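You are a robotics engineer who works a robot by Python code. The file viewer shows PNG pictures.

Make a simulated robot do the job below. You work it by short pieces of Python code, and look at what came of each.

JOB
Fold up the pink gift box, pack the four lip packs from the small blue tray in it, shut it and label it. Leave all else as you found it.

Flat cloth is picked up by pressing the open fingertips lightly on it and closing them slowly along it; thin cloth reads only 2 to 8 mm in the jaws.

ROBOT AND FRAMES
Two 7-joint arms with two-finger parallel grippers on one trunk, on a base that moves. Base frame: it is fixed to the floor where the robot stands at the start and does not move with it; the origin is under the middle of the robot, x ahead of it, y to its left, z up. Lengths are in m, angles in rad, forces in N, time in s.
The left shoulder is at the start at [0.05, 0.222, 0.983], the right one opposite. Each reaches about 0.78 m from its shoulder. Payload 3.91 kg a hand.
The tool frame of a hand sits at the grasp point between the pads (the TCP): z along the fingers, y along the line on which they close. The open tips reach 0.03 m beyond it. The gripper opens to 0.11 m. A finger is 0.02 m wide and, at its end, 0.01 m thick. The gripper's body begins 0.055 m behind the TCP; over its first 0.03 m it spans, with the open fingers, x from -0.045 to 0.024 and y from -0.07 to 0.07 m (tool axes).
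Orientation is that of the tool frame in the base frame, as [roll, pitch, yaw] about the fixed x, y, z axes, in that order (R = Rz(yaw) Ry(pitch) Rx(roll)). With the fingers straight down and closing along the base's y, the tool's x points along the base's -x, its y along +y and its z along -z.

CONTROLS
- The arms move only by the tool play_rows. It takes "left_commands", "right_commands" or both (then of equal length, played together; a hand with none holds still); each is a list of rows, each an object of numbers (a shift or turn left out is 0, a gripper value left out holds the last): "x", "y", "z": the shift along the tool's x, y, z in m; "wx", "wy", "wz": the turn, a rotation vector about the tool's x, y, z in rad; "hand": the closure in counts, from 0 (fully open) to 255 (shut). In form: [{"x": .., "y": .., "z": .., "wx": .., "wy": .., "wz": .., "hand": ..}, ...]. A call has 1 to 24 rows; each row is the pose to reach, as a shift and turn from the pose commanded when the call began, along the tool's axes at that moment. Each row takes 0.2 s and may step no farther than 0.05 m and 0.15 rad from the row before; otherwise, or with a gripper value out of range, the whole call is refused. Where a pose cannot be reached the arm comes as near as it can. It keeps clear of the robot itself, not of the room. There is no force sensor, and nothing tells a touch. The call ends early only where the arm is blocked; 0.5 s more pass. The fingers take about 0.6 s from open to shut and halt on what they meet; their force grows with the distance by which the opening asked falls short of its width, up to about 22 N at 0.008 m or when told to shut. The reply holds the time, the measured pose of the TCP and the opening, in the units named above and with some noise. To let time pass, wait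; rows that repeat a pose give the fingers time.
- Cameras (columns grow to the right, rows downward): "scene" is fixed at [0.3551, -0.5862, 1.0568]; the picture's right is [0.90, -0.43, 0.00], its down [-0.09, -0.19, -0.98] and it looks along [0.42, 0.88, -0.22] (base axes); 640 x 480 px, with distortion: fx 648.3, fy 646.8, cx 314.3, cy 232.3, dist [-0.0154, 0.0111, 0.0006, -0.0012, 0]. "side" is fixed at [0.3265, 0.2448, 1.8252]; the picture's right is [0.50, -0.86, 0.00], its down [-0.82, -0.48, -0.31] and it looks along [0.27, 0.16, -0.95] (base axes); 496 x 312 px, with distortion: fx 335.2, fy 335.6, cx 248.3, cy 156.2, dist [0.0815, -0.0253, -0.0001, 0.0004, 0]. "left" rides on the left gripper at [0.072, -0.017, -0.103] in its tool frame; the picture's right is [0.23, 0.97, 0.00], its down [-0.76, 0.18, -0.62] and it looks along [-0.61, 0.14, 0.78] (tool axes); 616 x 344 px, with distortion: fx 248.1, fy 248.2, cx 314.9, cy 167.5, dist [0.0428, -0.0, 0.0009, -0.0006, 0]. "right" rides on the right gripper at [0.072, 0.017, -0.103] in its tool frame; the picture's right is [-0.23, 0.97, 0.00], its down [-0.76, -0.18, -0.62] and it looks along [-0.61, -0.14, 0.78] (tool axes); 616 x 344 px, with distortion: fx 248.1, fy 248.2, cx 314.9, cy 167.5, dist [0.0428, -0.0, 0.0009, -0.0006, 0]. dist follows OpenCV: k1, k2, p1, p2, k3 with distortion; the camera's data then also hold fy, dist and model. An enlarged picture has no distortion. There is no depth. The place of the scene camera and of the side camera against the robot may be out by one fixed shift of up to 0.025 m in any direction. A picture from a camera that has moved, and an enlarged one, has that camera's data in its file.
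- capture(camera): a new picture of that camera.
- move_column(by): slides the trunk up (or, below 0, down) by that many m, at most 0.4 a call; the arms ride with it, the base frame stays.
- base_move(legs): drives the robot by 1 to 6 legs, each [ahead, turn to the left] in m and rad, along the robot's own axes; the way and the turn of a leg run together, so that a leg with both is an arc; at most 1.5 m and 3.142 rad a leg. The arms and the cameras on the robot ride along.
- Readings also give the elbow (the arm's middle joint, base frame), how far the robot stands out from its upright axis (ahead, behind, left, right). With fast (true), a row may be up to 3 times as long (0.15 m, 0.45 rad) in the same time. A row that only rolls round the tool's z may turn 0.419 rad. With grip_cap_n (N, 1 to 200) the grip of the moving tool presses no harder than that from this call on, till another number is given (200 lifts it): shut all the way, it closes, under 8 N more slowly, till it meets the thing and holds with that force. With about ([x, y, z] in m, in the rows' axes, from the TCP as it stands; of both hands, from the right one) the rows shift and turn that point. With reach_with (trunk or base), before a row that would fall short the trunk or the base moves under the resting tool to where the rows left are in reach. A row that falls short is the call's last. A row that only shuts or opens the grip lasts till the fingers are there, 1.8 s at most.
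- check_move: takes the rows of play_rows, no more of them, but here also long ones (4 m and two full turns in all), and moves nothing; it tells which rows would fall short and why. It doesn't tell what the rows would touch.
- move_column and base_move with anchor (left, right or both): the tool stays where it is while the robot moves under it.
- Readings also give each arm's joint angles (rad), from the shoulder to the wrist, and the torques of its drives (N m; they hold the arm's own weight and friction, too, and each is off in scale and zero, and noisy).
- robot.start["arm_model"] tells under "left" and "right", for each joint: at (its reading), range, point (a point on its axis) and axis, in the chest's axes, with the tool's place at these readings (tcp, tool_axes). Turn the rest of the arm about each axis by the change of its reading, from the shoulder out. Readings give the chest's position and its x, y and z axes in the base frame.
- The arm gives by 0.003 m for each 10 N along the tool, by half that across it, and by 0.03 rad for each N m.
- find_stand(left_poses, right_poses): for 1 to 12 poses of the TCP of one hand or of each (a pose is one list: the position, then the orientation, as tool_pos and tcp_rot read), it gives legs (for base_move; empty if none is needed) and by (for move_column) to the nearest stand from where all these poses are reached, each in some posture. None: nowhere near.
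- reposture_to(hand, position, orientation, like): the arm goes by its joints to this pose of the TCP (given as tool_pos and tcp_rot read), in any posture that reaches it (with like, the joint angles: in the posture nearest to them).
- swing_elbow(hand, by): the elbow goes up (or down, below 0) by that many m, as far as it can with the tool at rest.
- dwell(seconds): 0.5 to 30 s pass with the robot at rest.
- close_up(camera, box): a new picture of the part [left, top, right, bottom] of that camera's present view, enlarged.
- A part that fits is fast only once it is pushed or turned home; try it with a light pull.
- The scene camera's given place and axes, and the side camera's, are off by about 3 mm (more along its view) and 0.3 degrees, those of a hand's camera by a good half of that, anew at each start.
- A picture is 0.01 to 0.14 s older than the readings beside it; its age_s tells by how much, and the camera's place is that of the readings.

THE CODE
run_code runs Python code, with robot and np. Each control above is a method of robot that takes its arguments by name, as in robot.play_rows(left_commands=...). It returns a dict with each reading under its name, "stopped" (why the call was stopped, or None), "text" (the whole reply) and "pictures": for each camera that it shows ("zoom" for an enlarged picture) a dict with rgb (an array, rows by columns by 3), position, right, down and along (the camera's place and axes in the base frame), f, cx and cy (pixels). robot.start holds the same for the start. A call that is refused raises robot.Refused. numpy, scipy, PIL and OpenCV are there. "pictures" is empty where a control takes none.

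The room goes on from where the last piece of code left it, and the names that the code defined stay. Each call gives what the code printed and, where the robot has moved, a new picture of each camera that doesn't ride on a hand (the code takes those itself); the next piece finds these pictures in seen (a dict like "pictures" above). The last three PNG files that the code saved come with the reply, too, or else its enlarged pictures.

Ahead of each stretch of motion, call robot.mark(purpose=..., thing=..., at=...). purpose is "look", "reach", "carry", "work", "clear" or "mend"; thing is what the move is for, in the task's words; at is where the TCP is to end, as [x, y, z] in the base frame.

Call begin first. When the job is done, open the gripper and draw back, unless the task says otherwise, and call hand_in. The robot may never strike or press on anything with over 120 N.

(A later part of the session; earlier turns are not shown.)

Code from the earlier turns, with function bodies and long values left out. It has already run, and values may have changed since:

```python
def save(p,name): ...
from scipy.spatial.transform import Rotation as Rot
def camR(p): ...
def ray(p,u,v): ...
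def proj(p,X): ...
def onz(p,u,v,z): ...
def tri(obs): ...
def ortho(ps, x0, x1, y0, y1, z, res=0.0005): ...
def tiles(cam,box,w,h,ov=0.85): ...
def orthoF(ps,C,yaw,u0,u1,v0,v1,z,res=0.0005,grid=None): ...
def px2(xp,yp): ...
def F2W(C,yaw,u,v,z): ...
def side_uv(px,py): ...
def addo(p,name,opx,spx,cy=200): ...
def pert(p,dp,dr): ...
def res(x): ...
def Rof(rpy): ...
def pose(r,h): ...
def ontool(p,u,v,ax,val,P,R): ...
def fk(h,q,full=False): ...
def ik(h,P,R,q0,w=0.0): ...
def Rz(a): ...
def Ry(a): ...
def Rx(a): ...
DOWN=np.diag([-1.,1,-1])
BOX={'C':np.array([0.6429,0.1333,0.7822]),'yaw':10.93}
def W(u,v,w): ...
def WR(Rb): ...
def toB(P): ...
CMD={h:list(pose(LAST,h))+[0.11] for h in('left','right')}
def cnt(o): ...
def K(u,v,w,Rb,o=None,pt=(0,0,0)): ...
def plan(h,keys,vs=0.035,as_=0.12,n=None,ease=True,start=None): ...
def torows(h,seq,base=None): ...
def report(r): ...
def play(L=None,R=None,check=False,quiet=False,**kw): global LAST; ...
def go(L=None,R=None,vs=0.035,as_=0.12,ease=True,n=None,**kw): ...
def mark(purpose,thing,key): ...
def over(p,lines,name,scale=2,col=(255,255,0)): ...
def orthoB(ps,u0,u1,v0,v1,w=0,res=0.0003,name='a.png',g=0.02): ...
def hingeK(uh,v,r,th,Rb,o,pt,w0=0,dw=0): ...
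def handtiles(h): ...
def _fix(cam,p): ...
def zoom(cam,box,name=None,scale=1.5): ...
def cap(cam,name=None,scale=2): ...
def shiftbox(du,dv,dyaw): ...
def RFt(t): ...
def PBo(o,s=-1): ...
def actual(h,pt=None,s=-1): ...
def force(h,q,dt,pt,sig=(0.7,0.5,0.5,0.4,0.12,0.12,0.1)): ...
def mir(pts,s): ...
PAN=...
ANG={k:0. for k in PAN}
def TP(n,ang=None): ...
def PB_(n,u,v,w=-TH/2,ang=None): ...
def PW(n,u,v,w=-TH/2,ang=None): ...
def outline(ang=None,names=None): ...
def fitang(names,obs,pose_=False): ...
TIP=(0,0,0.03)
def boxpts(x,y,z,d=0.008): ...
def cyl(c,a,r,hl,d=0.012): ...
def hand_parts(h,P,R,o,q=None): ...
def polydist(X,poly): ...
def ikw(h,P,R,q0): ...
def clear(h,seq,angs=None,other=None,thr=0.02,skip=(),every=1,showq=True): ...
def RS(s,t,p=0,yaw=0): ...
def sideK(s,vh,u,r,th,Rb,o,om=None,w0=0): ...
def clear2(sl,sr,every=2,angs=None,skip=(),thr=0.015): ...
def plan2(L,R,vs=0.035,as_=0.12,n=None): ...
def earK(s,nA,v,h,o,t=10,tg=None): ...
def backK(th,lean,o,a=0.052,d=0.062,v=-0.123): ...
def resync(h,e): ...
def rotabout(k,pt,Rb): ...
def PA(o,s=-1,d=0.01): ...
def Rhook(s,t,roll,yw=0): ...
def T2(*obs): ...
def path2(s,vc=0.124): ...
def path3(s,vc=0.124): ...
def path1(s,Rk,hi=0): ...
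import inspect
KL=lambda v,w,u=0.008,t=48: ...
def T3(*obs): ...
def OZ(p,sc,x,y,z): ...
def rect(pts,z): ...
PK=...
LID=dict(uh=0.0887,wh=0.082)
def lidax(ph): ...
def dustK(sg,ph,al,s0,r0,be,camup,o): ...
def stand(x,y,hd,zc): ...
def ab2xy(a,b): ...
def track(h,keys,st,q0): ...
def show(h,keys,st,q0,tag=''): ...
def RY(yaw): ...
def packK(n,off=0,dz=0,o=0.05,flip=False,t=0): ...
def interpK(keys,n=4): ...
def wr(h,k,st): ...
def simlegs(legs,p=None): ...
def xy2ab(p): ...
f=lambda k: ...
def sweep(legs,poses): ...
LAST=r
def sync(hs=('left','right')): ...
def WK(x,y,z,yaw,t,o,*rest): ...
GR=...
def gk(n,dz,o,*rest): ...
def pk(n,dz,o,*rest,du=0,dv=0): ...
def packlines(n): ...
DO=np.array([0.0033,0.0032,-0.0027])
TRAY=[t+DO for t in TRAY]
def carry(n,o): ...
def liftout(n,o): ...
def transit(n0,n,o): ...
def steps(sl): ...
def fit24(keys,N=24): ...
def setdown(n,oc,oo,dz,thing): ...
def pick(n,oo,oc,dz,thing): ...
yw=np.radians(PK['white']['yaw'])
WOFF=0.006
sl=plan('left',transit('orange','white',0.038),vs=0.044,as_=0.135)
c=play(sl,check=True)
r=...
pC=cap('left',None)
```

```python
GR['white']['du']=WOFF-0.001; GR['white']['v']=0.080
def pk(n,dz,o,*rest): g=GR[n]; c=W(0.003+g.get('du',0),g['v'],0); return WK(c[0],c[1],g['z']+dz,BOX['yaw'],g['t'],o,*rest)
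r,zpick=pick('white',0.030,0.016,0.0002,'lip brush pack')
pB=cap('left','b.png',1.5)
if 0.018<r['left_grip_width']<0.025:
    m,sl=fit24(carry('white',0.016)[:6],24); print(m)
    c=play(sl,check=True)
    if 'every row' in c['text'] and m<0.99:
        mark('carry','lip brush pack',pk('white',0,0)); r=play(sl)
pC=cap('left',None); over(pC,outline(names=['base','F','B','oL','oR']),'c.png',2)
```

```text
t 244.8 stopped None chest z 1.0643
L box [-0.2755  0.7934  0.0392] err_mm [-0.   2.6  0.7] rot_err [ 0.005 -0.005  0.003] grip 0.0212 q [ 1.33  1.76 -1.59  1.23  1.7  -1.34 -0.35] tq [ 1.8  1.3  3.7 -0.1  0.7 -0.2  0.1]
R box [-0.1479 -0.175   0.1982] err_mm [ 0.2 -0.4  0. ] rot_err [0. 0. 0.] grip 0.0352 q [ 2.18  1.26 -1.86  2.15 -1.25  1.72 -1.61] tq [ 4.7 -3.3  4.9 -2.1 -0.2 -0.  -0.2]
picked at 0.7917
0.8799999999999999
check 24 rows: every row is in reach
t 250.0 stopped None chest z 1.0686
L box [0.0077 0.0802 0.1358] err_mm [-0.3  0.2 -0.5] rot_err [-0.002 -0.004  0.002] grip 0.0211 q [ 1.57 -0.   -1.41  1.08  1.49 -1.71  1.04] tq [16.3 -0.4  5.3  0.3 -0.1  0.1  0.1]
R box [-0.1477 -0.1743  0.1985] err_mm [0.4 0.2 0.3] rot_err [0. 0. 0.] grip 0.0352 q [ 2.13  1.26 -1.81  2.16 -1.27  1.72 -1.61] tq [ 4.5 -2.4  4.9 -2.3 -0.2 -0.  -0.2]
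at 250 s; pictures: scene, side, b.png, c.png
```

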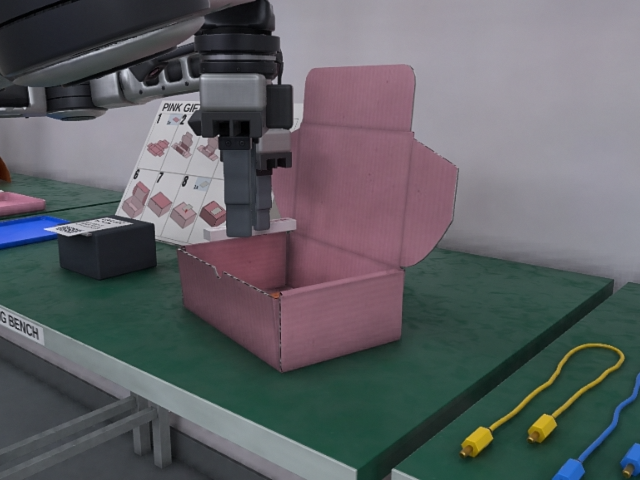

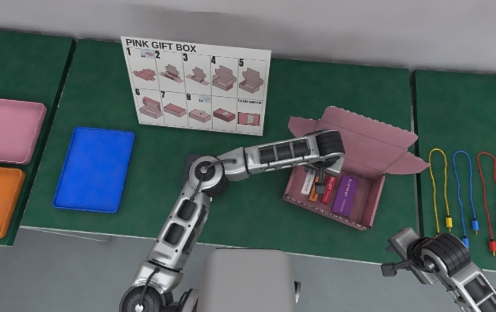

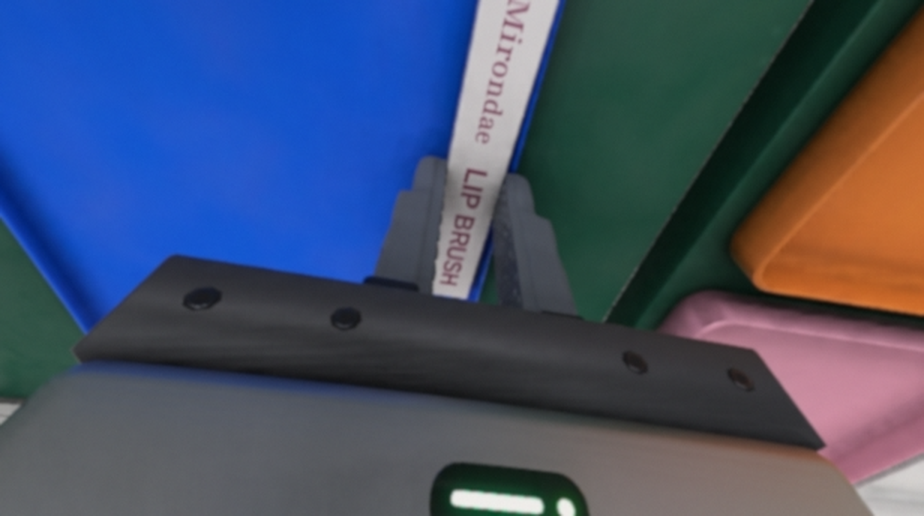

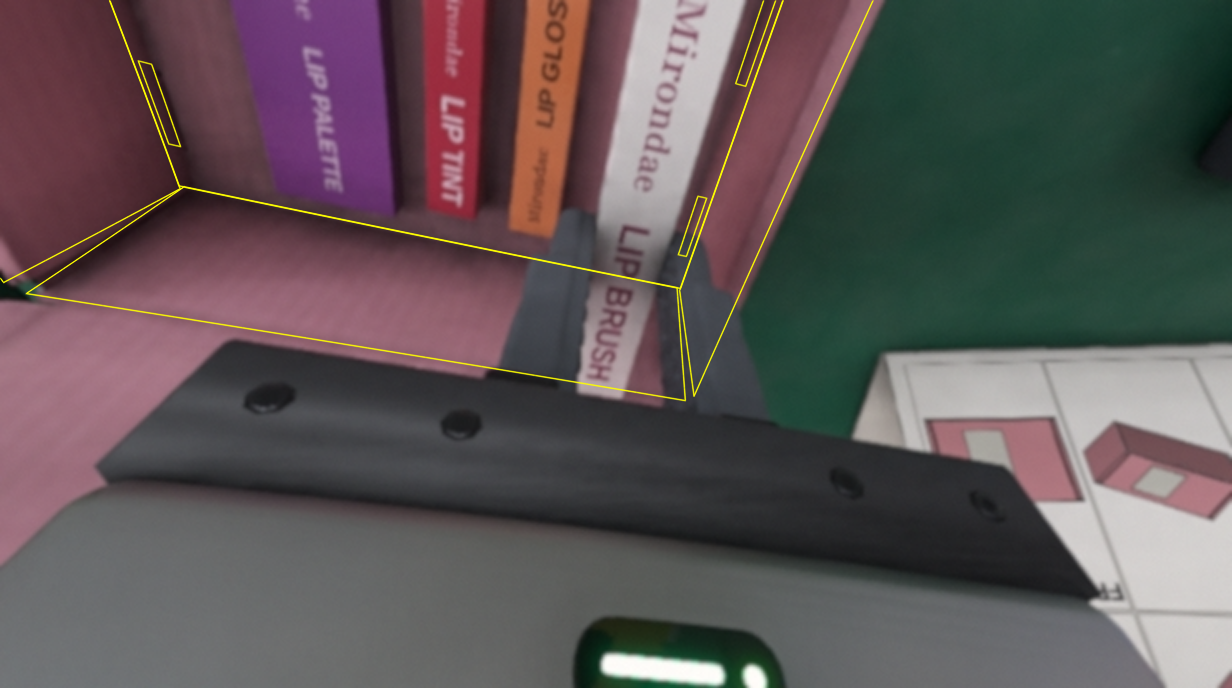

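```python
r=setdown('white',0.016,0.028,-0.0002,'lip brush pack'); report(r)
pC=cap('left',None); over(pC,outline(names=['base','F','B','oL','oR']),'c.png',2)
zT2=zoom('side',[20,118,170,218],None,2.6); over(zT2,[[t-DO for t in TRAY+TRAY[:1]]],'a.png',2)
```

```text
set at [0.008  0.079  0.7914] 0.0211
t 253.4 stopped None chest z 1.0686
L box [0.0082 0.0816 0.1372] err_mm [ 0.2  1.6 -1.1] rot_err [-0.002 -0.004  0.002] grip 0.0280 q [ 1.57 -0.   -1.41  1.08  1.49 -1.71  1.04] tq [17.  -0.5  5.2 -0.1 -0.   0.   0.1]
R box [-0.1478 -0.1745  0.1984] err_mm [0.4 0.  0.2] rot_err [0. 0. 0.] grip 0.0352 q [ 2.13  1.26 -1.81  2.16 -1.27  1.72 -1.61] tq [ 5.  -3.   5.1 -1.9 -0.2 -0.  -0.2]
at 253 s; pictures: scene, side, c.png, a.png
```

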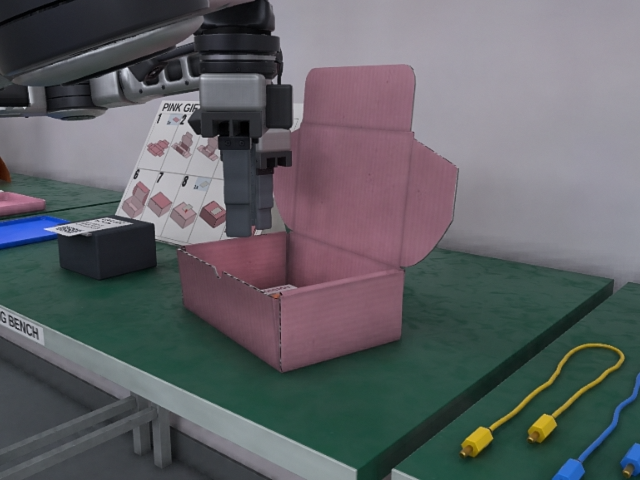

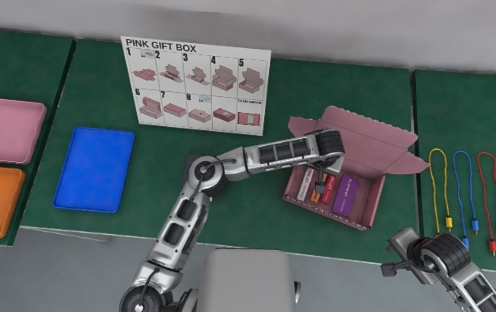

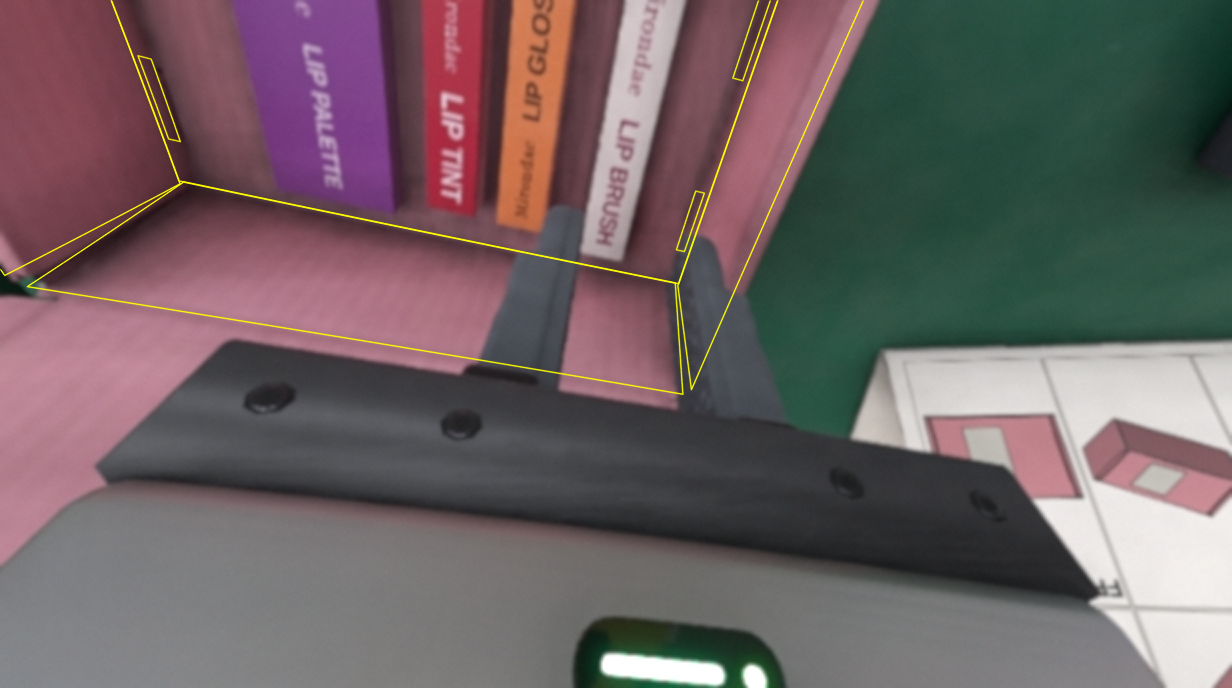

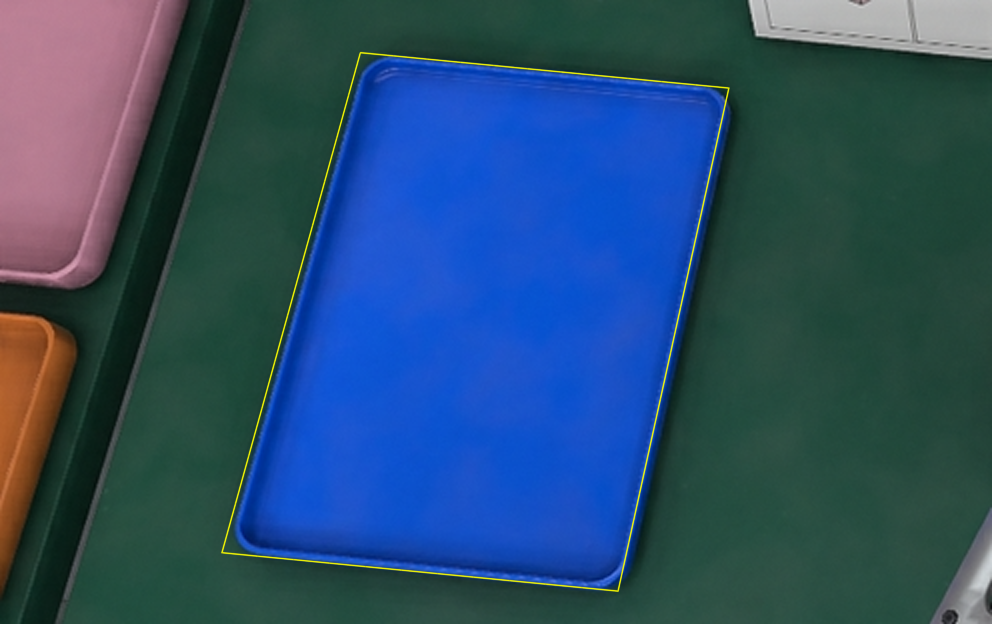

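```python
pA=zoom('scene',[260,50,500,290],None,2); pT=zoom('side',[270,95,440,240],None,2)
ol=outline(names=['base','F','B','lid','tuck','dL','dR','oL','oR'])
over(pA,ol,'a.png',2); over(pT,ol,'b.png',2.5)
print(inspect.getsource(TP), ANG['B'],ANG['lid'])
```

```text
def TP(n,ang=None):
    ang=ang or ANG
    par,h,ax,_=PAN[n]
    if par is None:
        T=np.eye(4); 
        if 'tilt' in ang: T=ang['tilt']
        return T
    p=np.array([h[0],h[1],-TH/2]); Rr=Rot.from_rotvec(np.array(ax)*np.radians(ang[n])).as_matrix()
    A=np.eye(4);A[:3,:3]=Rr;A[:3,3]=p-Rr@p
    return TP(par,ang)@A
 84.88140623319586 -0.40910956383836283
at 253 s; pictures: a.png, b.png
```

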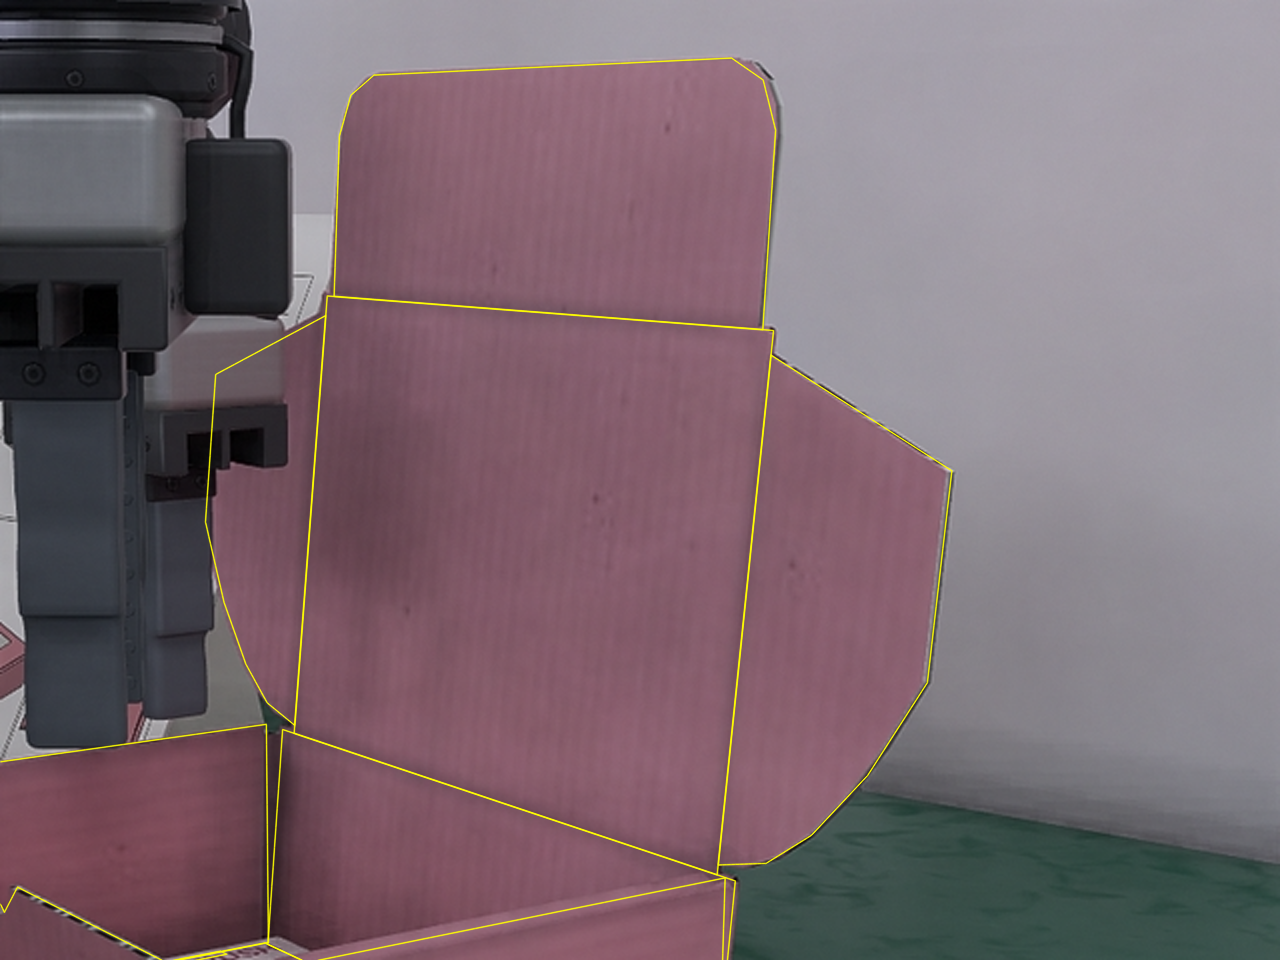

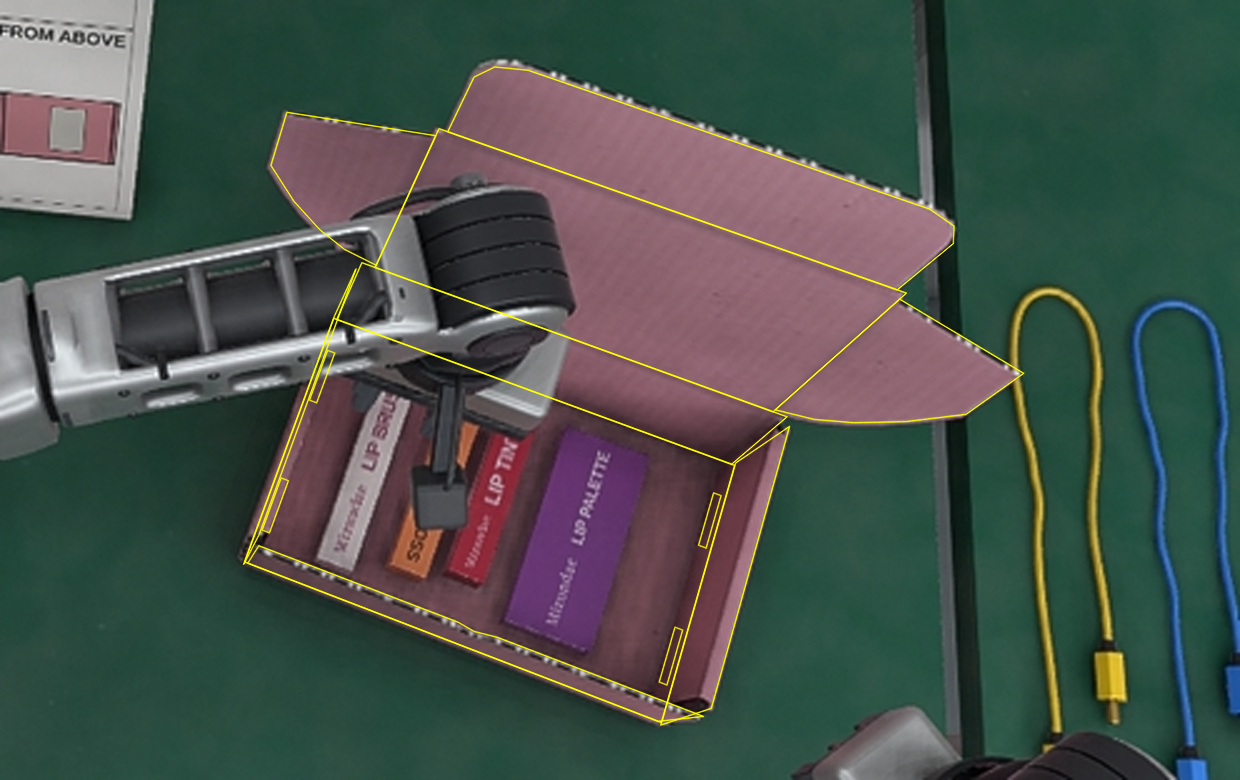

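```python
LID.update(uh=0.0888,wh=0.0808)
DG={'left':(1,0.095,0.052,46,False),'right':(-1,0.106,0.048,20,True)}
def dK(h,ph,al,o,back=0,*rest):
    sg,s0,r0,be,cu=DG[h]; b=np.radians(be)
    return (*dustK(sg,ph,al,s0+back*np.cos(b),r0+back*np.sin(b),be,cu,o),*rest)
def lidang(ph,al,th=3): return dict(lid=180-ANG['B']-ph,dL=al,dR=al,tuck=th)
def slerpK(a,b,f,P=None,o=None):
    R=a[1]@Rot.from_rotvec(Rot.from_matrix(a[1].T@b[1]).as_rotvec()*f).as_matrix()
    return (W(*P)-R@np.array(TIP),R,o)
preL=dK('left',95.5,0,0.032,0.05); preR=dK('right',95.5,0,0.032,0.05)
print(toB(preL[0]+preL[1]@np.array(TIP)),toB(preR[0]+preR[1]@np.array(TIP)))
cl=tuple(CMD['left']); cr=tuple(CMD['right'])
kl=[slerpK(cl,preL,0.25,(0.005,0.13,0.16),0.03),slerpK(cl,preL,0.6,(0.03,0.205,0.215),0.032),slerpK(cl,preL,0.9,(0.08,0.222,0.228),0.032),preL]
kr=[slerpK(cr,preR,0.4,(-0.04,-0.19,0.225),0.033),slerpK(cr,preR,0.85,(0.06,-0.195,0.256),0.032),preR]
sl,sr=plan2(kl,kr,vs=0.035,as_=0.125); print(len(sl))
clear2(sl,sr,every=2)
fold=[(95.5,0),(97,12),(99,25),(101,38),(102.5,51),(103,64),(103,77),(102,89),(99,97),(93,98),(86,98),(79,98),(72,98),(65,98),(58,96),(50,94)]
fl=[dK('left',p,a,0) for p,a in fold]; fr=[dK('right',p,a,0) for p,a in fold]
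print('fold'); clear2([sl[-1]]+fl,[sr[-1]]+fr,every=1,angs=[lidang(95.5,0)]+[lidang(p,a) for p,a in fold],skip=('dL','dR'))
r=play([sl[len(sl)//3],sl[2*len(sl)//3],sl[-1]]+fl,[sr[len(sl)//3],sr[2*len(sl)//3],sr[-1]]+fr,check=True)
```

```text
[0.1012 0.205  0.2099] [ 0.1035 -0.1821  0.2331]
16
0 [ 1.18 -1.7   0.99] [ 2.08  1.73 -1.6 ] 
2 [ 1.34 -1.66  0.86] [ 1.91  1.75 -1.59] 
4 [ 1.44 -1.63  0.65] [ 1.71  1.77 -1.58] 
6 [ 1.47 -1.6   0.35] [ 1.48  1.79 -1.56] 
8 [ 1.41 -1.58  0.01] [ 1.24  1.82 -1.53] 
10 [ 1.28 -1.59 -0.33] [ 0.97  1.86 -1.51] 
12 [ 1.04 -1.63 -0.67] [ 0.67  1.9  -1.52] 
14 [ 0.75 -1.69 -0.99] [ 0.17  1.97 -1.65] 
15 [ 0.54 -1.71 -1.18] [ 0.14  1.93 -1.62] right IK 0.005 0.02
fold
0 [ 0.54 -1.72 -1.18] [ 0.15  1.93 -1.61] right IK 0.005 0.02
1 [ 0.66 -1.62 -1.12] [ 0.48  1.8  -1.45] 
2 [ 1.02 -1.46 -0.76] [ 0.73  1.71 -1.13] 
3 [ 1.26 -1.35 -0.4 ] [ 0.89  1.65 -0.82] 
4 [ 1.43 -1.31 -0.03] [ 1.01  1.6  -0.53] 
5 [ 1.54 -1.34  0.32] [ 1.11  1.56 -0.23] 
6 [ 1.6  -1.43  0.65] [1.2  1.53 0.07] 
7 [ 1.6  -1.56  0.93] [1.27 1.52 0.36] 
8 [ 1.55 -1.68  1.15] [1.33 1.51 0.63] 
9 [ 1.54 -1.76  1.31] [1.42 1.47 0.85] 
10 [ 1.66 -1.77  1.42] [1.61 1.4  0.99] 
11 [ 1.79 -1.78  1.52] [1.8  1.32 1.13] 
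12 [ 1.89 -1.8   1.61] [1.98 1.27 1.27] 
13 [ 1.96 -1.82  1.7 ] [2.14 1.24 1.42] 
14 [ 2.   -1.85  1.79] [2.27 1.23 1.57] 
15 [ 2.02 -1.87  1.85] [2.38 1.24 1.67] 
16 [ 2.   -1.89  1.92] [2.46 1.27 1.78] 
check 19 rows: right hand would fall short: row 3 (row 3: joint 6 at its end (1 is at the shoulder); short by 0.013 m and 0.052 rad; another posture of the arm reaches the last pose; with reach_with the robot looks for a place from which the rows are in reach)
at 253 s; pictures: scene, side
```

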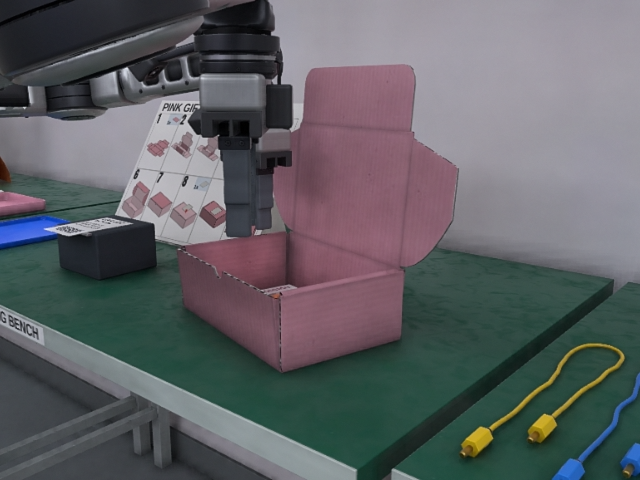

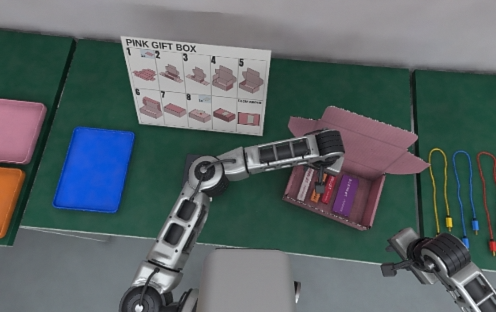

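```python
DG['right']=(-1,0.110,0.047,16,True)
fold=[(95.5,0),(97,12),(99,25),(101,38),(102.5,51),(103,64),(103,77),(102,89),(99,97),(93,98),(86,98),(79,98),(72,98),(64,98),(55,95)]
x,y,hd=LAST['robot x, y, heading']
RT=lambda t:Ry(-t)@Rz(-90)@DOWN
for fw in(0,0.015):
  for zc in(1.11,1.14,1.17):
    st=stand(x+fw*np.cos(hd),y+fw*np.sin(hd),np.degrees(hd),zc); print(fw,zc)
    for h,q0 in(('left',[1.4,0.3,-1.1,0.8,1.8,-1.5,-1.1]),('right',[1.7,0.5,-1.7,0.7,-1.2,1.6,-1.3])):
        ks=[dK(h,95.5,0,0,0.04)]+[dK(h,p,a,0) for p,a in fold]
        o=track(h,ks,st,q0); print('  ',h,'reach %.3f %.3f'%(wr(h,ks[0],st),wr(h,ks[1],st)),o[0][0].round(2),o[-1][0].round(2),'err %.3f margin %.2f'%(max(v[1] for v in o),min(v[3] for v in o)))
    o=track('right',[K(0.01,0,0.265,RT(10),0,TIP),K(0,0,0.175,RT(3),0,TIP),K(-0.04,0,0.11,RT(30),0,TIP)],st,[1.7,0.8,-1.7,1.5,-1.3,1.7,-0.4]); print('   tuck',[(v[0].round(2),round(v[1],3)) for v in o])
```

```text
0 1.11
   left reach 0.568 0.564 [ 1.46  0.29 -1.03  0.65  1.89 -1.61 -1.19] [ 1.33  0.17 -1.94  1.95 -0.13 -1.85  1.96] err 0.000 margin 0.16
   right reach 0.583 0.571 [ 1.79  0.42 -1.69  0.38 -1.18  1.84 -1.51] [ 1.84  1.1  -2.06  2.37 -2.6   1.22  1.69] err 0.000 margin 0.14
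   tuck [(array([ 1.93,  0.52, -1.58,  1.52, -1.41,  1.67, -0.52]), np.float64(0.0)), (array([ 1.78,  0.53, -1.65,  1.55, -1.44,  1.58, -0.52]), np.float64(0.0)), (array([ 1.62,  0.69, -1.73,  2.16, -2.13,  1.43,  0.  ]), np.float64(0.0))]
0 1.14
   left reach 0.567 0.565 [ 1.4   0.3  -1.04  0.66  1.88 -1.57 -1.22] [ 1.22  0.18 -1.93  1.89 -0.24 -1.81  1.94] err 0.000 margin 0.19
   right reach 0.578 0.568 [ 1.75  0.48 -1.69  0.49 -1.18  1.77 -1.47] [ 1.74  1.08 -2.08  2.35 -2.71  1.2   1.74] err 0.000 margin 0.15
   tuck [(array([ 1.88,  0.54, -1.6 ,  1.57, -1.45,  1.62, -0.5 ]), np.float64(0.0)), (array([ 1.73,  0.53, -1.67,  1.57, -1.48,  1.53, -0.5 ]), np.float64(0.0)), (array([ 1.55,  0.69, -1.76,  2.15, -2.23,  1.4 ,  0.03]), np.float64(0.0))]
0 1.17
   left reach 0.568 0.567 [ 1.36  0.29 -1.04  0.64  1.87 -1.54 -1.27] [ 1.11  0.19 -1.91  1.82 -0.35 -1.76  1.93] err 0.000 margin 0.24
   right reach 0.574 0.566 [ 1.7   0.51 -1.69  0.55 -1.18  1.7  -1.46] [ 1.64  1.06 -2.09  2.31 -2.82  1.19  1.79] err 0.000 margin 0.04
   tuck [(array([ 1.83,  0.55, -1.62,  1.61, -1.5 ,  1.57, -0.48]), np.float64(0.0)), (array([ 1.68,  0.54, -1.69,  1.58, -1.53,  1.48, -0.5 ]), np.float64(0.0)), (array([ 1.48,  0.68, -1.79,  2.12, -2.31,  1.37,  0.04]), np.float64(0.0))]
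0.015 1.11
   left reach 0.553 0.549 [ 1.42  0.37 -1.02  0.82  1.9  -1.58 -1.1 ] [ 1.33  0.15 -1.96  1.99 -0.13 -1.91  1.98] err 0.000 margin 0.10
   right reach 0.568 0.556 [ 1.81  0.56 -1.68  0.64 -1.17  1.8  -1.38] [ 1.84  1.13 -2.07  2.43 -2.62  1.25  1.7 ] err 0.000 margin 0.08
   tuck [(array([ 1.94,  0.54, -1.57,  1.59, -1.41,  1.68, -0.48]), np.float64(0.0)), (array([ 1.78,  0.56, -1.64,  1.63, -1.44,  1.58, -0.47]), np.float64(0.0)), (array([ 1.62,  0.7 , -1.73,  2.22, -2.14,  1.45,  0.05]), np.float64(0.0))]
0.015 1.14
   left reach 0.552 0.550 [ 1.36  0.37 -1.03  0.83  1.89 -1.54 -1.14] [ 1.22  0.16 -1.95  1.93 -0.24 -1.87  1.95] err 0.000 margin 0.14
   right reach 0.563 0.553 [ 1.76  0.59 -1.69  0.71 -1.17  1.73 -1.37] [ 1.74  1.11 -2.09  2.4  -2.74  1.23  1.75] err 0.000 margin 0.11
   tuck [(array([ 1.89,  0.56, -1.59,  1.64, -1.45,  1.62, -0.45]), np.float64(0.0)), (array([ 1.73,  0.56, -1.67,  1.65, -1.48,  1.53, -0.46]), np.float64(0.0)), (array([ 1.55,  0.7 , -1.76,  2.2 , -2.24,  1.43,  0.07]), np.float64(0.0))]
0.015 1.17
   left reach 0.553 0.552 [ 1.31  0.37 -1.04  0.82  1.88 -1.51 -1.18] [ 1.1   0.18 -1.93  1.85 -0.35 -1.81  1.93] err 0.000 margin 0.19
   right reach 0.560 0.552 [ 1.71  0.61 -1.69  0.75 -1.17  1.67 -1.37] [ 1.64  1.08 -2.1   2.36 -2.85  1.22  1.81] err 0.000 margin 0.01
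   tuck [(array([ 1.84,  0.58, -1.62,  1.68, -1.5 ,  1.57, -0.43]), np.float64(0.0)), (array([ 1.68,  0.56, -1.69,  1.65, -1.53,  1.48, -0.45]), np.float64(0.0)), (array([ 1.47,  0.69, -1.8 ,  2.17, -2.33,  1.4 ,  0.08]), np.float64(0.0))]
at 253 s; pictures: none, as the robot has not moved
```

```python
mark('reach','dust flaps of the lid',CMD['left'][0]+[0,0,0.07])
r=robot.move_column(by=0.07); LAST=r; sync(); report(r)
preL=dK('left',95.5,0,0.032,0.045); preR=dK('right',95.5,0,0.032,0.038)
cl=tuple(CMD['left']); cr=tuple(CMD['right'])
kl=[slerpK(cl,preL,0.3,(0.01,0.14,0.20),0.03),slerpK(cl,preL,0.62,(0.035,0.205,0.222),0.032),slerpK(cl,preL,0.9,(0.078,0.22,0.224),0.032),preL]
kr=[slerpK(cr,preR,0.45,(-0.03,-0.188,0.25),0.033),slerpK(cr,preR,0.85,(0.065,-0.188,0.246),0.032),preR]
sl,sr=plan2(kl,kr,vs=0.035,as_=0.125); print(len(sl))
clear2(sl,sr,every=2)
fl=[dK('left',p,a,0) for p,a in fold]; fr=[dK('right',p,a,0) for p,a in fold]
print('fold'); clear2([sl[-1]]+fl,[sr[-1]]+fr,every=2,angs=[lidang(95.5,0)]+[lidang(p,a) for p,a in fold],skip=('dL','dR'))
r=play([sl[len(sl)//3],sl[2*len(sl)//3],sl[-1]]+fl,[sr[len(sl)//3],sr[2*len(sl)//3],sr[-1]]+fr,check=True)
```

```text
t 254.8 stopped None chest z 1.1371
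L box [0.0079 0.0798 0.2061] err_mm [0. 0. 0.] rot_err [0. 0. 0.] grip 0.0280 q [ 1.58 -0.   -1.44  1.08  1.52 -1.7   1.04] tq [17.3  0.2  5.4  0.   0.1 -0.   0.1]
R box [-0.1464 -0.1743  0.2672] err_mm [0. 0. 0.] rot_err [0. 0. 0.] grip 0.0352 q [ 2.13  1.26 -1.81  2.16 -1.27  1.72 -1.61] tq [ 5.3 -3.6  5.3 -2.2 -0.2  0.1 -0.2]
16
0 [ 1.19 -1.67  1.  ] [ 2.09  1.71 -1.6 ] 
2 [ 1.36 -1.61  0.86] [ 1.94  1.71 -1.57] 
4 [ 1.47 -1.54  0.65] [ 1.77  1.7  -1.55] 
6 [ 1.52 -1.48  0.35] [ 1.58  1.69 -1.52] 
8 [ 1.47 -1.44 -0.02] [ 1.37  1.69 -1.49] 
10 [ 1.35 -1.44 -0.37] [ 1.15  1.69 -1.46] 
12 [ 1.14 -1.49 -0.72] [ 0.92  1.71 -1.45] 
14 [ 0.85 -1.56 -1.04] [ 0.67  1.72 -1.45] 
15 [ 0.64 -1.59 -1.23] [ 0.52  1.73 -1.47] 
fold
0 [ 0.64 -1.61 -1.22] [ 0.53  1.74 -1.46] 
2 [ 1.04 -1.37 -0.84] [ 0.82  1.59 -1.12] 
4 [ 1.46 -1.2  -0.07] [ 1.03  1.51 -0.54] 
6 [ 1.64 -1.35  0.65] [1.19 1.45 0.05] 
8 [ 1.6  -1.63  1.15] [1.31 1.42 0.61] 
10 [ 1.68 -1.73  1.41] [1.59 1.29 0.99] 
12 [ 1.87 -1.75  1.6 ] [1.96 1.15 1.31] 
14 [ 1.92 -1.79  1.78] [2.25 1.15 1.67] 
15 [ 1.9  -1.79  1.86] [2.35 1.19 1.8 ] 
check 18 rows: every row is in reach
at 255 s; pictures: scene, side
```

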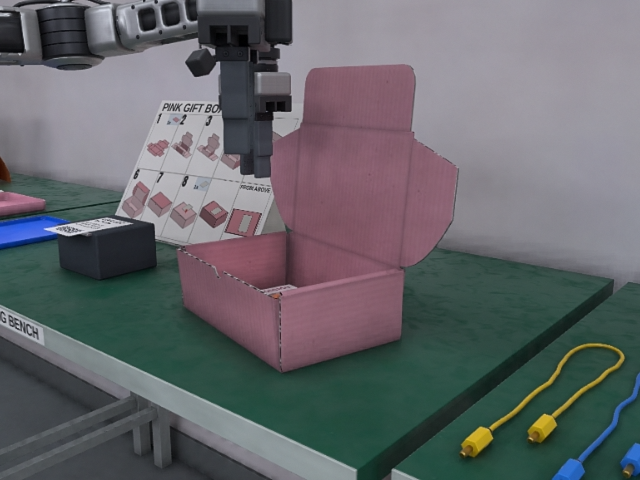

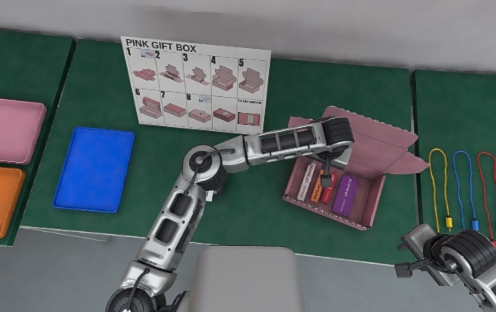

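```python
for h,s in(('left',sl),('right',sr)):
    n='dL' if h=='left' else 'dR'; poly=[PW(n,u,v) for u,v in PAN[n][3]]
    print(h,[int(1000*polydist(hand_parts(h,*k[:3])['fingers'],poly)) for k in s])
mark('reach','dust flaps of the lid',dK('left',95.5,0,0))
r=play(sl,sr)
ol=outline(names=['lid','tuck','dL','dR'])
pL=cap('left',None); pR=cap('right',None); over(pL,ol,'a.png',2); over(pR,ol,'b.png',2)
```

```text
left [79, 78, 76, 74, 70, 66, 59, 52, 48, 45, 42, 38, 35, 32, 23, 17]
right [210, 196, 180, 165, 148, 131, 114, 98, 82, 67, 54, 43, 35, 28, 21, 20]
t 258.5 stopped None chest z 1.1341
L box [0.1042 0.2241 0.2284] err_mm [1.3 1.2 1.2] rot_err [ 0.001  0.005 -0.009] grip 0.0321 q [ 1.44  0.26 -1.02  0.58  1.87 -1.62 -1.25] tq [18.4  0.3  3.9  2.   0.7  0.2  0.2]
R box [ 0.1041 -0.1831  0.2587] err_mm [-1.5 -0.3  3.3] rot_err [-0.004 -0.002 -0.002] grip 0.0320 q [ 1.8   0.49 -1.83  0.52 -1.05  1.74 -1.46] tq [12.  -0.3  3.  -1.8 -0.1  0.1 -0.2]
at 258 s; pictures: scene, side, a.png, b.png
```

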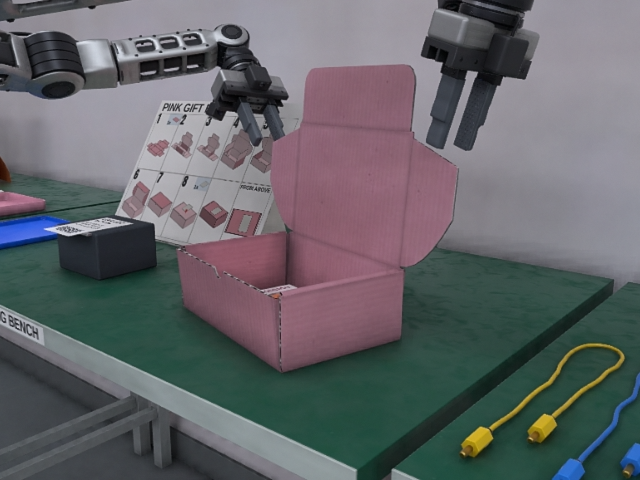

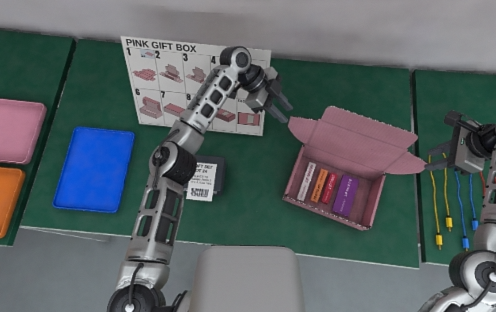

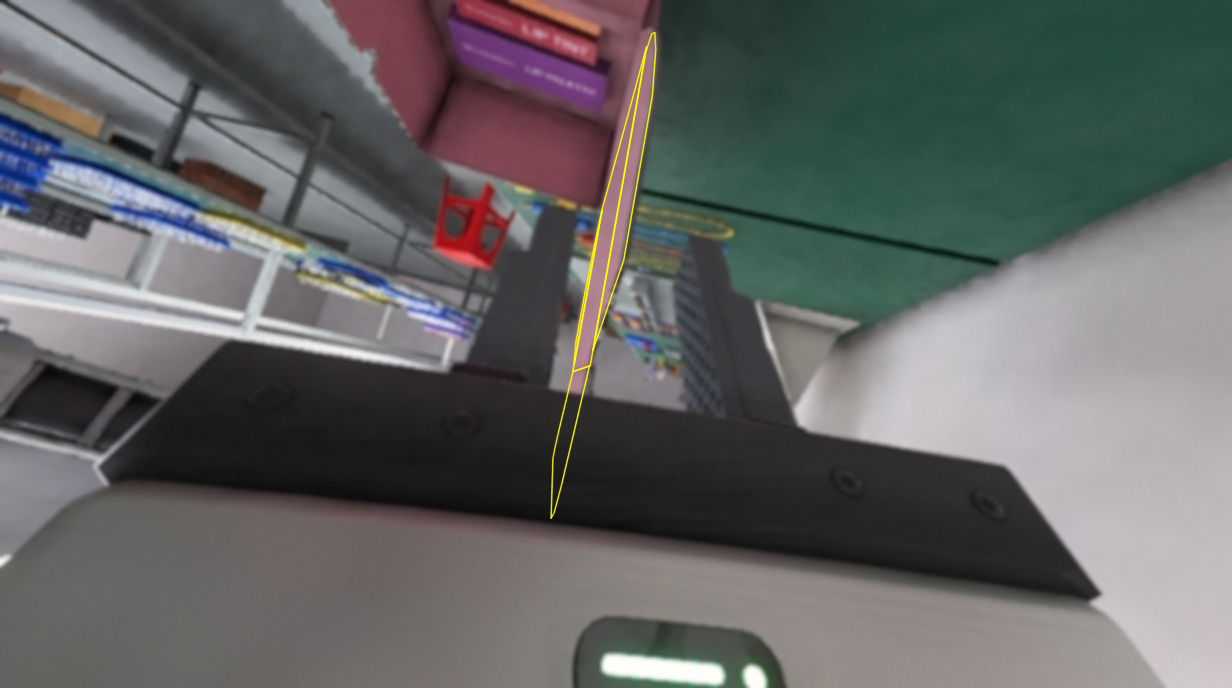

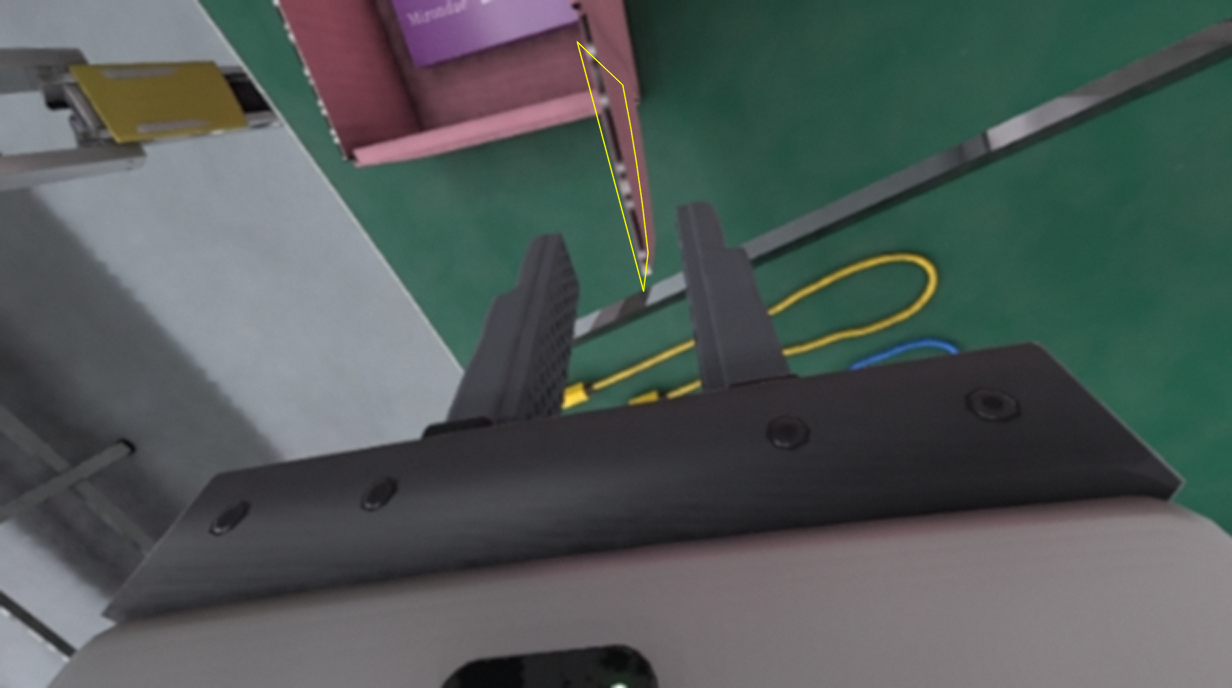

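```python
def midplane(p,u,v,xyh):
    x,y,h=xyh; n=np.array([-np.sin(h),np.cos(h),0]); o=np.array(p['position']); rr=ray(p,u,v); d=rr[1] if isinstance(rr,tuple) else rr
    t=(np.array([x,y,0])-o)@n/(d@n); X=o+t*d; return (round(float((X-[x,y,0])@[np.cos(h),np.sin(h),0]),3),round(float(X[2]),3),round(float(xy2ab(X)[0]),3))
pS=cap('side',None)
print('then',[midplane(pS,u,v,(0.2064,0.0256,0.26)) for u,v in[(263,261),(261,285),(258,297)]])
print('now',[midplane(pR,u/2,v/2,LAST['robot x, y, heading']) for u,v in[(268,97),(232,97),(100,103),(10,115)]])
z=zoom('right',[0,0,200,112],'a.png',2)
# right flap corners as seen, against the model
for (x,y),(u,v) in[((648,275),(0.291,-0.191)),((583,18),(0.317,-0.117))]:
    X=PW('dR',u,v); print((toB(OZ(pR,2,x,y,X[2]))-toB(X)).round(4))
```

```text
then [(0.309, -3.242, 0.059), (0.035, -2.127, -0.212), (-0.091, -2.164, -0.336)]
now [(-0.332, 0.041, -0.567), (-0.343, 0.121, -0.577), (-0.412, 0.315, -0.644), (-0.499, 0.384, -0.729)]
[0.0029 0.0053 0.    ]
[0.0028 0.0042 0.    ]
at 258 s; pictures: a.png
```

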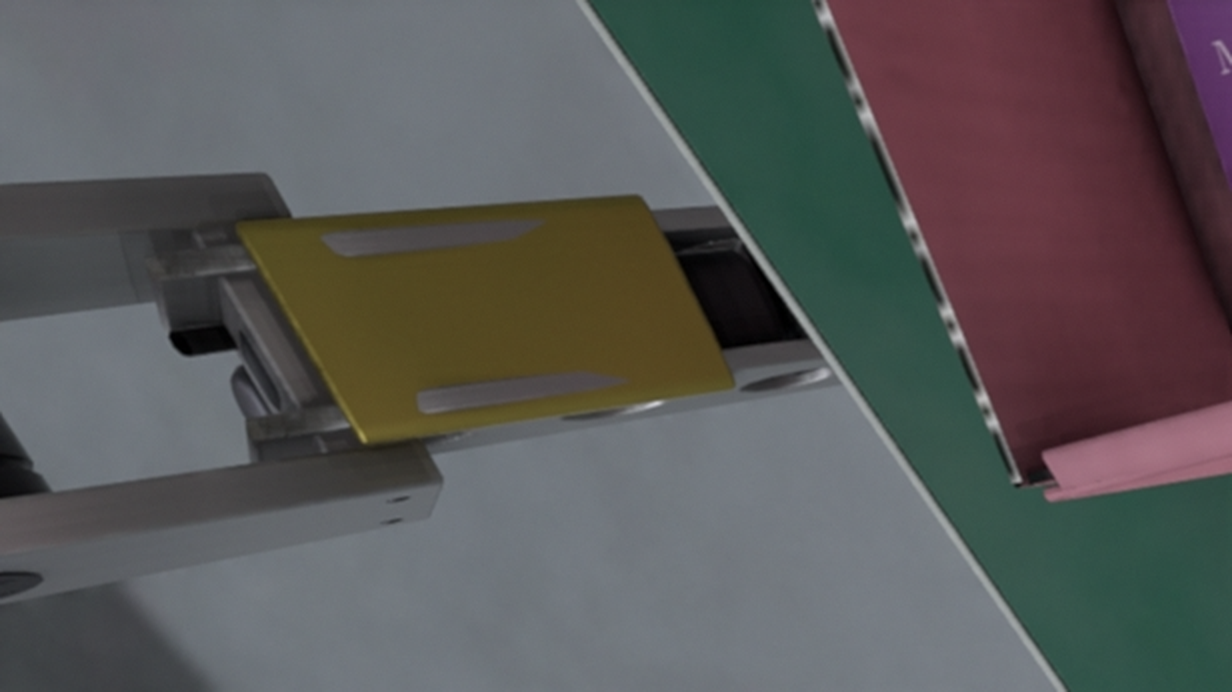

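```python
def tipl(h):
    P,R=pose(LAST,h); o=LAST[h+'_grip_width']
    return [[P+R@np.array([x,s*o/2,z]) for x,z in[(.01,-.04),(.01,.03),(-.01,.03),(-.01,-.04)]] for s in(1,-1)]
z=zoom('scene',[380,70,520,200],None,2); over(z,tipl('right')+ol,'a.png',1.6)
z=zoom('side',[380,120,480,190],None,2); over(z,tipl('right')+ol,'b.png',2)
over(pR,tipl('right')+outline(names=['base','oR','F','dR']),'c.png',2)
```

```text
at 258 s; pictures: a.png, b.png, c.png
```

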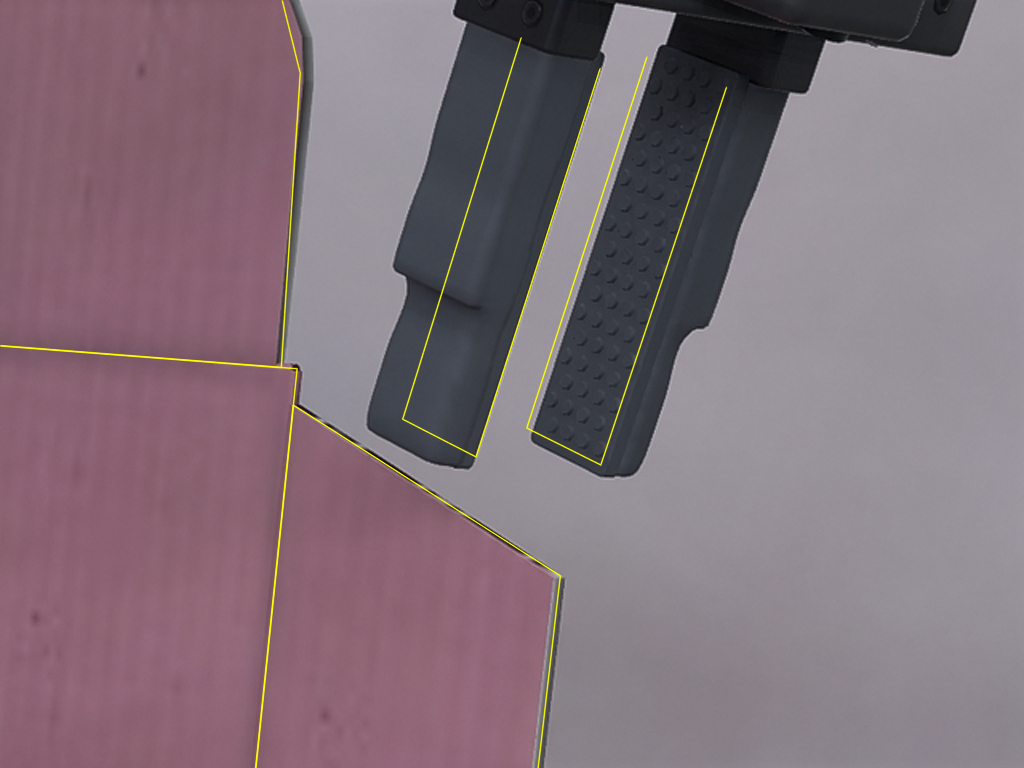

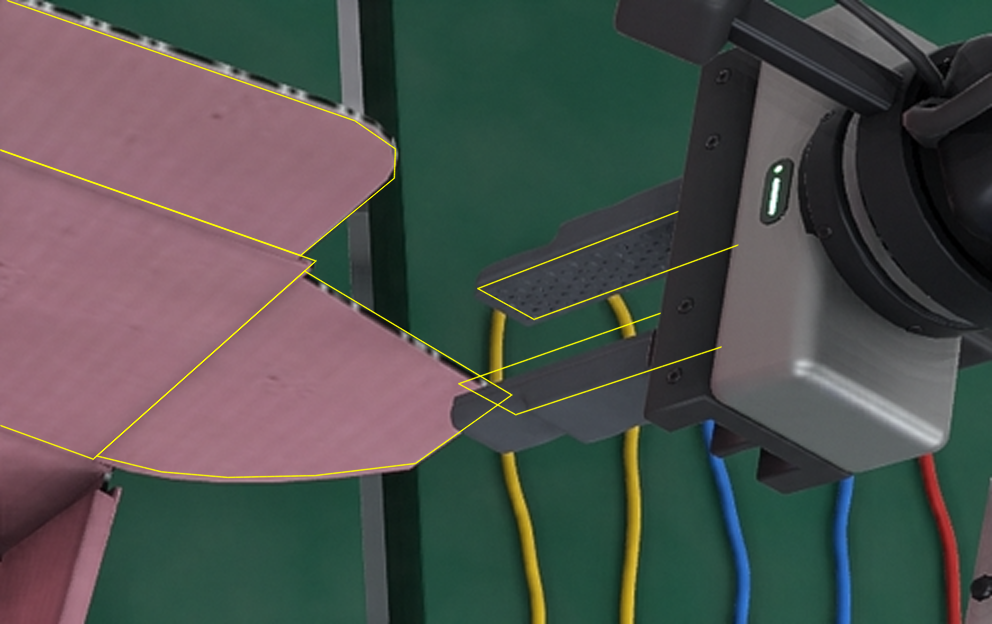

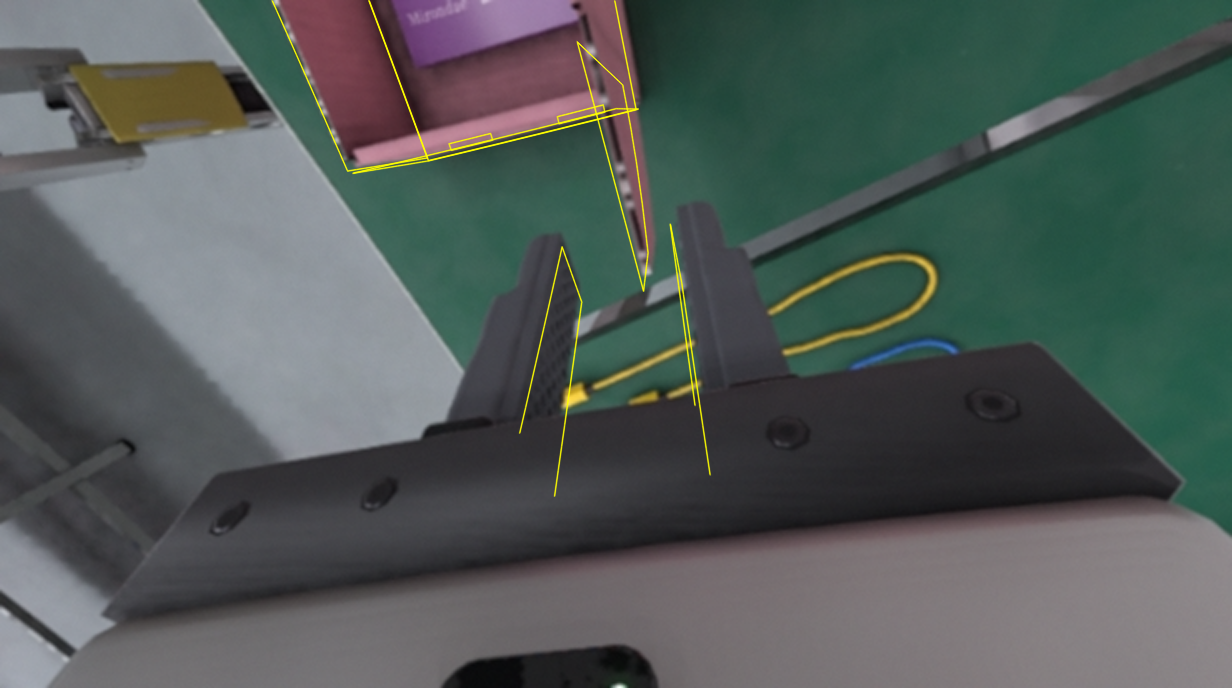

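```python
resync('left',[1,1,1]); resync('right',[-1.2,0,2.5])
sl,sr=plan2([dK('left',95.5,0,0.018)],[dK('right',95.5,0,0.018)],vs=0.015)
mark('reach','dust flaps of the lid',sl[-1])
r=play(sl+[dK('left',95.5,0,0.0)],sr+[dK('right',95.5,0,0.0)])
pA=zoom('scene',[180,30,520,285],'a.png',1.5); pR=cap('right','b.png',1.5); pL=cap('left','c.png',1.5)
```

```text
t 260.2 stopped None chest z 1.1341
L box [0.0994 0.1897 0.1964] err_mm [-0.5 -0.9  0.3] rot_err [ 0.003 -0.    -0.004] grip 0.0023 q [ 1.36  0.24 -1.03  0.66  1.84 -1.52 -1.21] tq [19.  -0.4  4.4  1.7  0.9  0.1  0.2]
R box [ 0.1026 -0.1735  0.2182] err_mm [ 0.5 -1.3 -0.8] rot_err [-0.006 -0.002  0.   ] grip 0.0025 q [ 1.74  0.54 -1.83  0.65 -1.06  1.64 -1.41] tq [11.6  0.3  3.4 -1.5 -0.1  0.  -0.1]
at 260 s; pictures: scene, side, a.png, b.png, c.png
```

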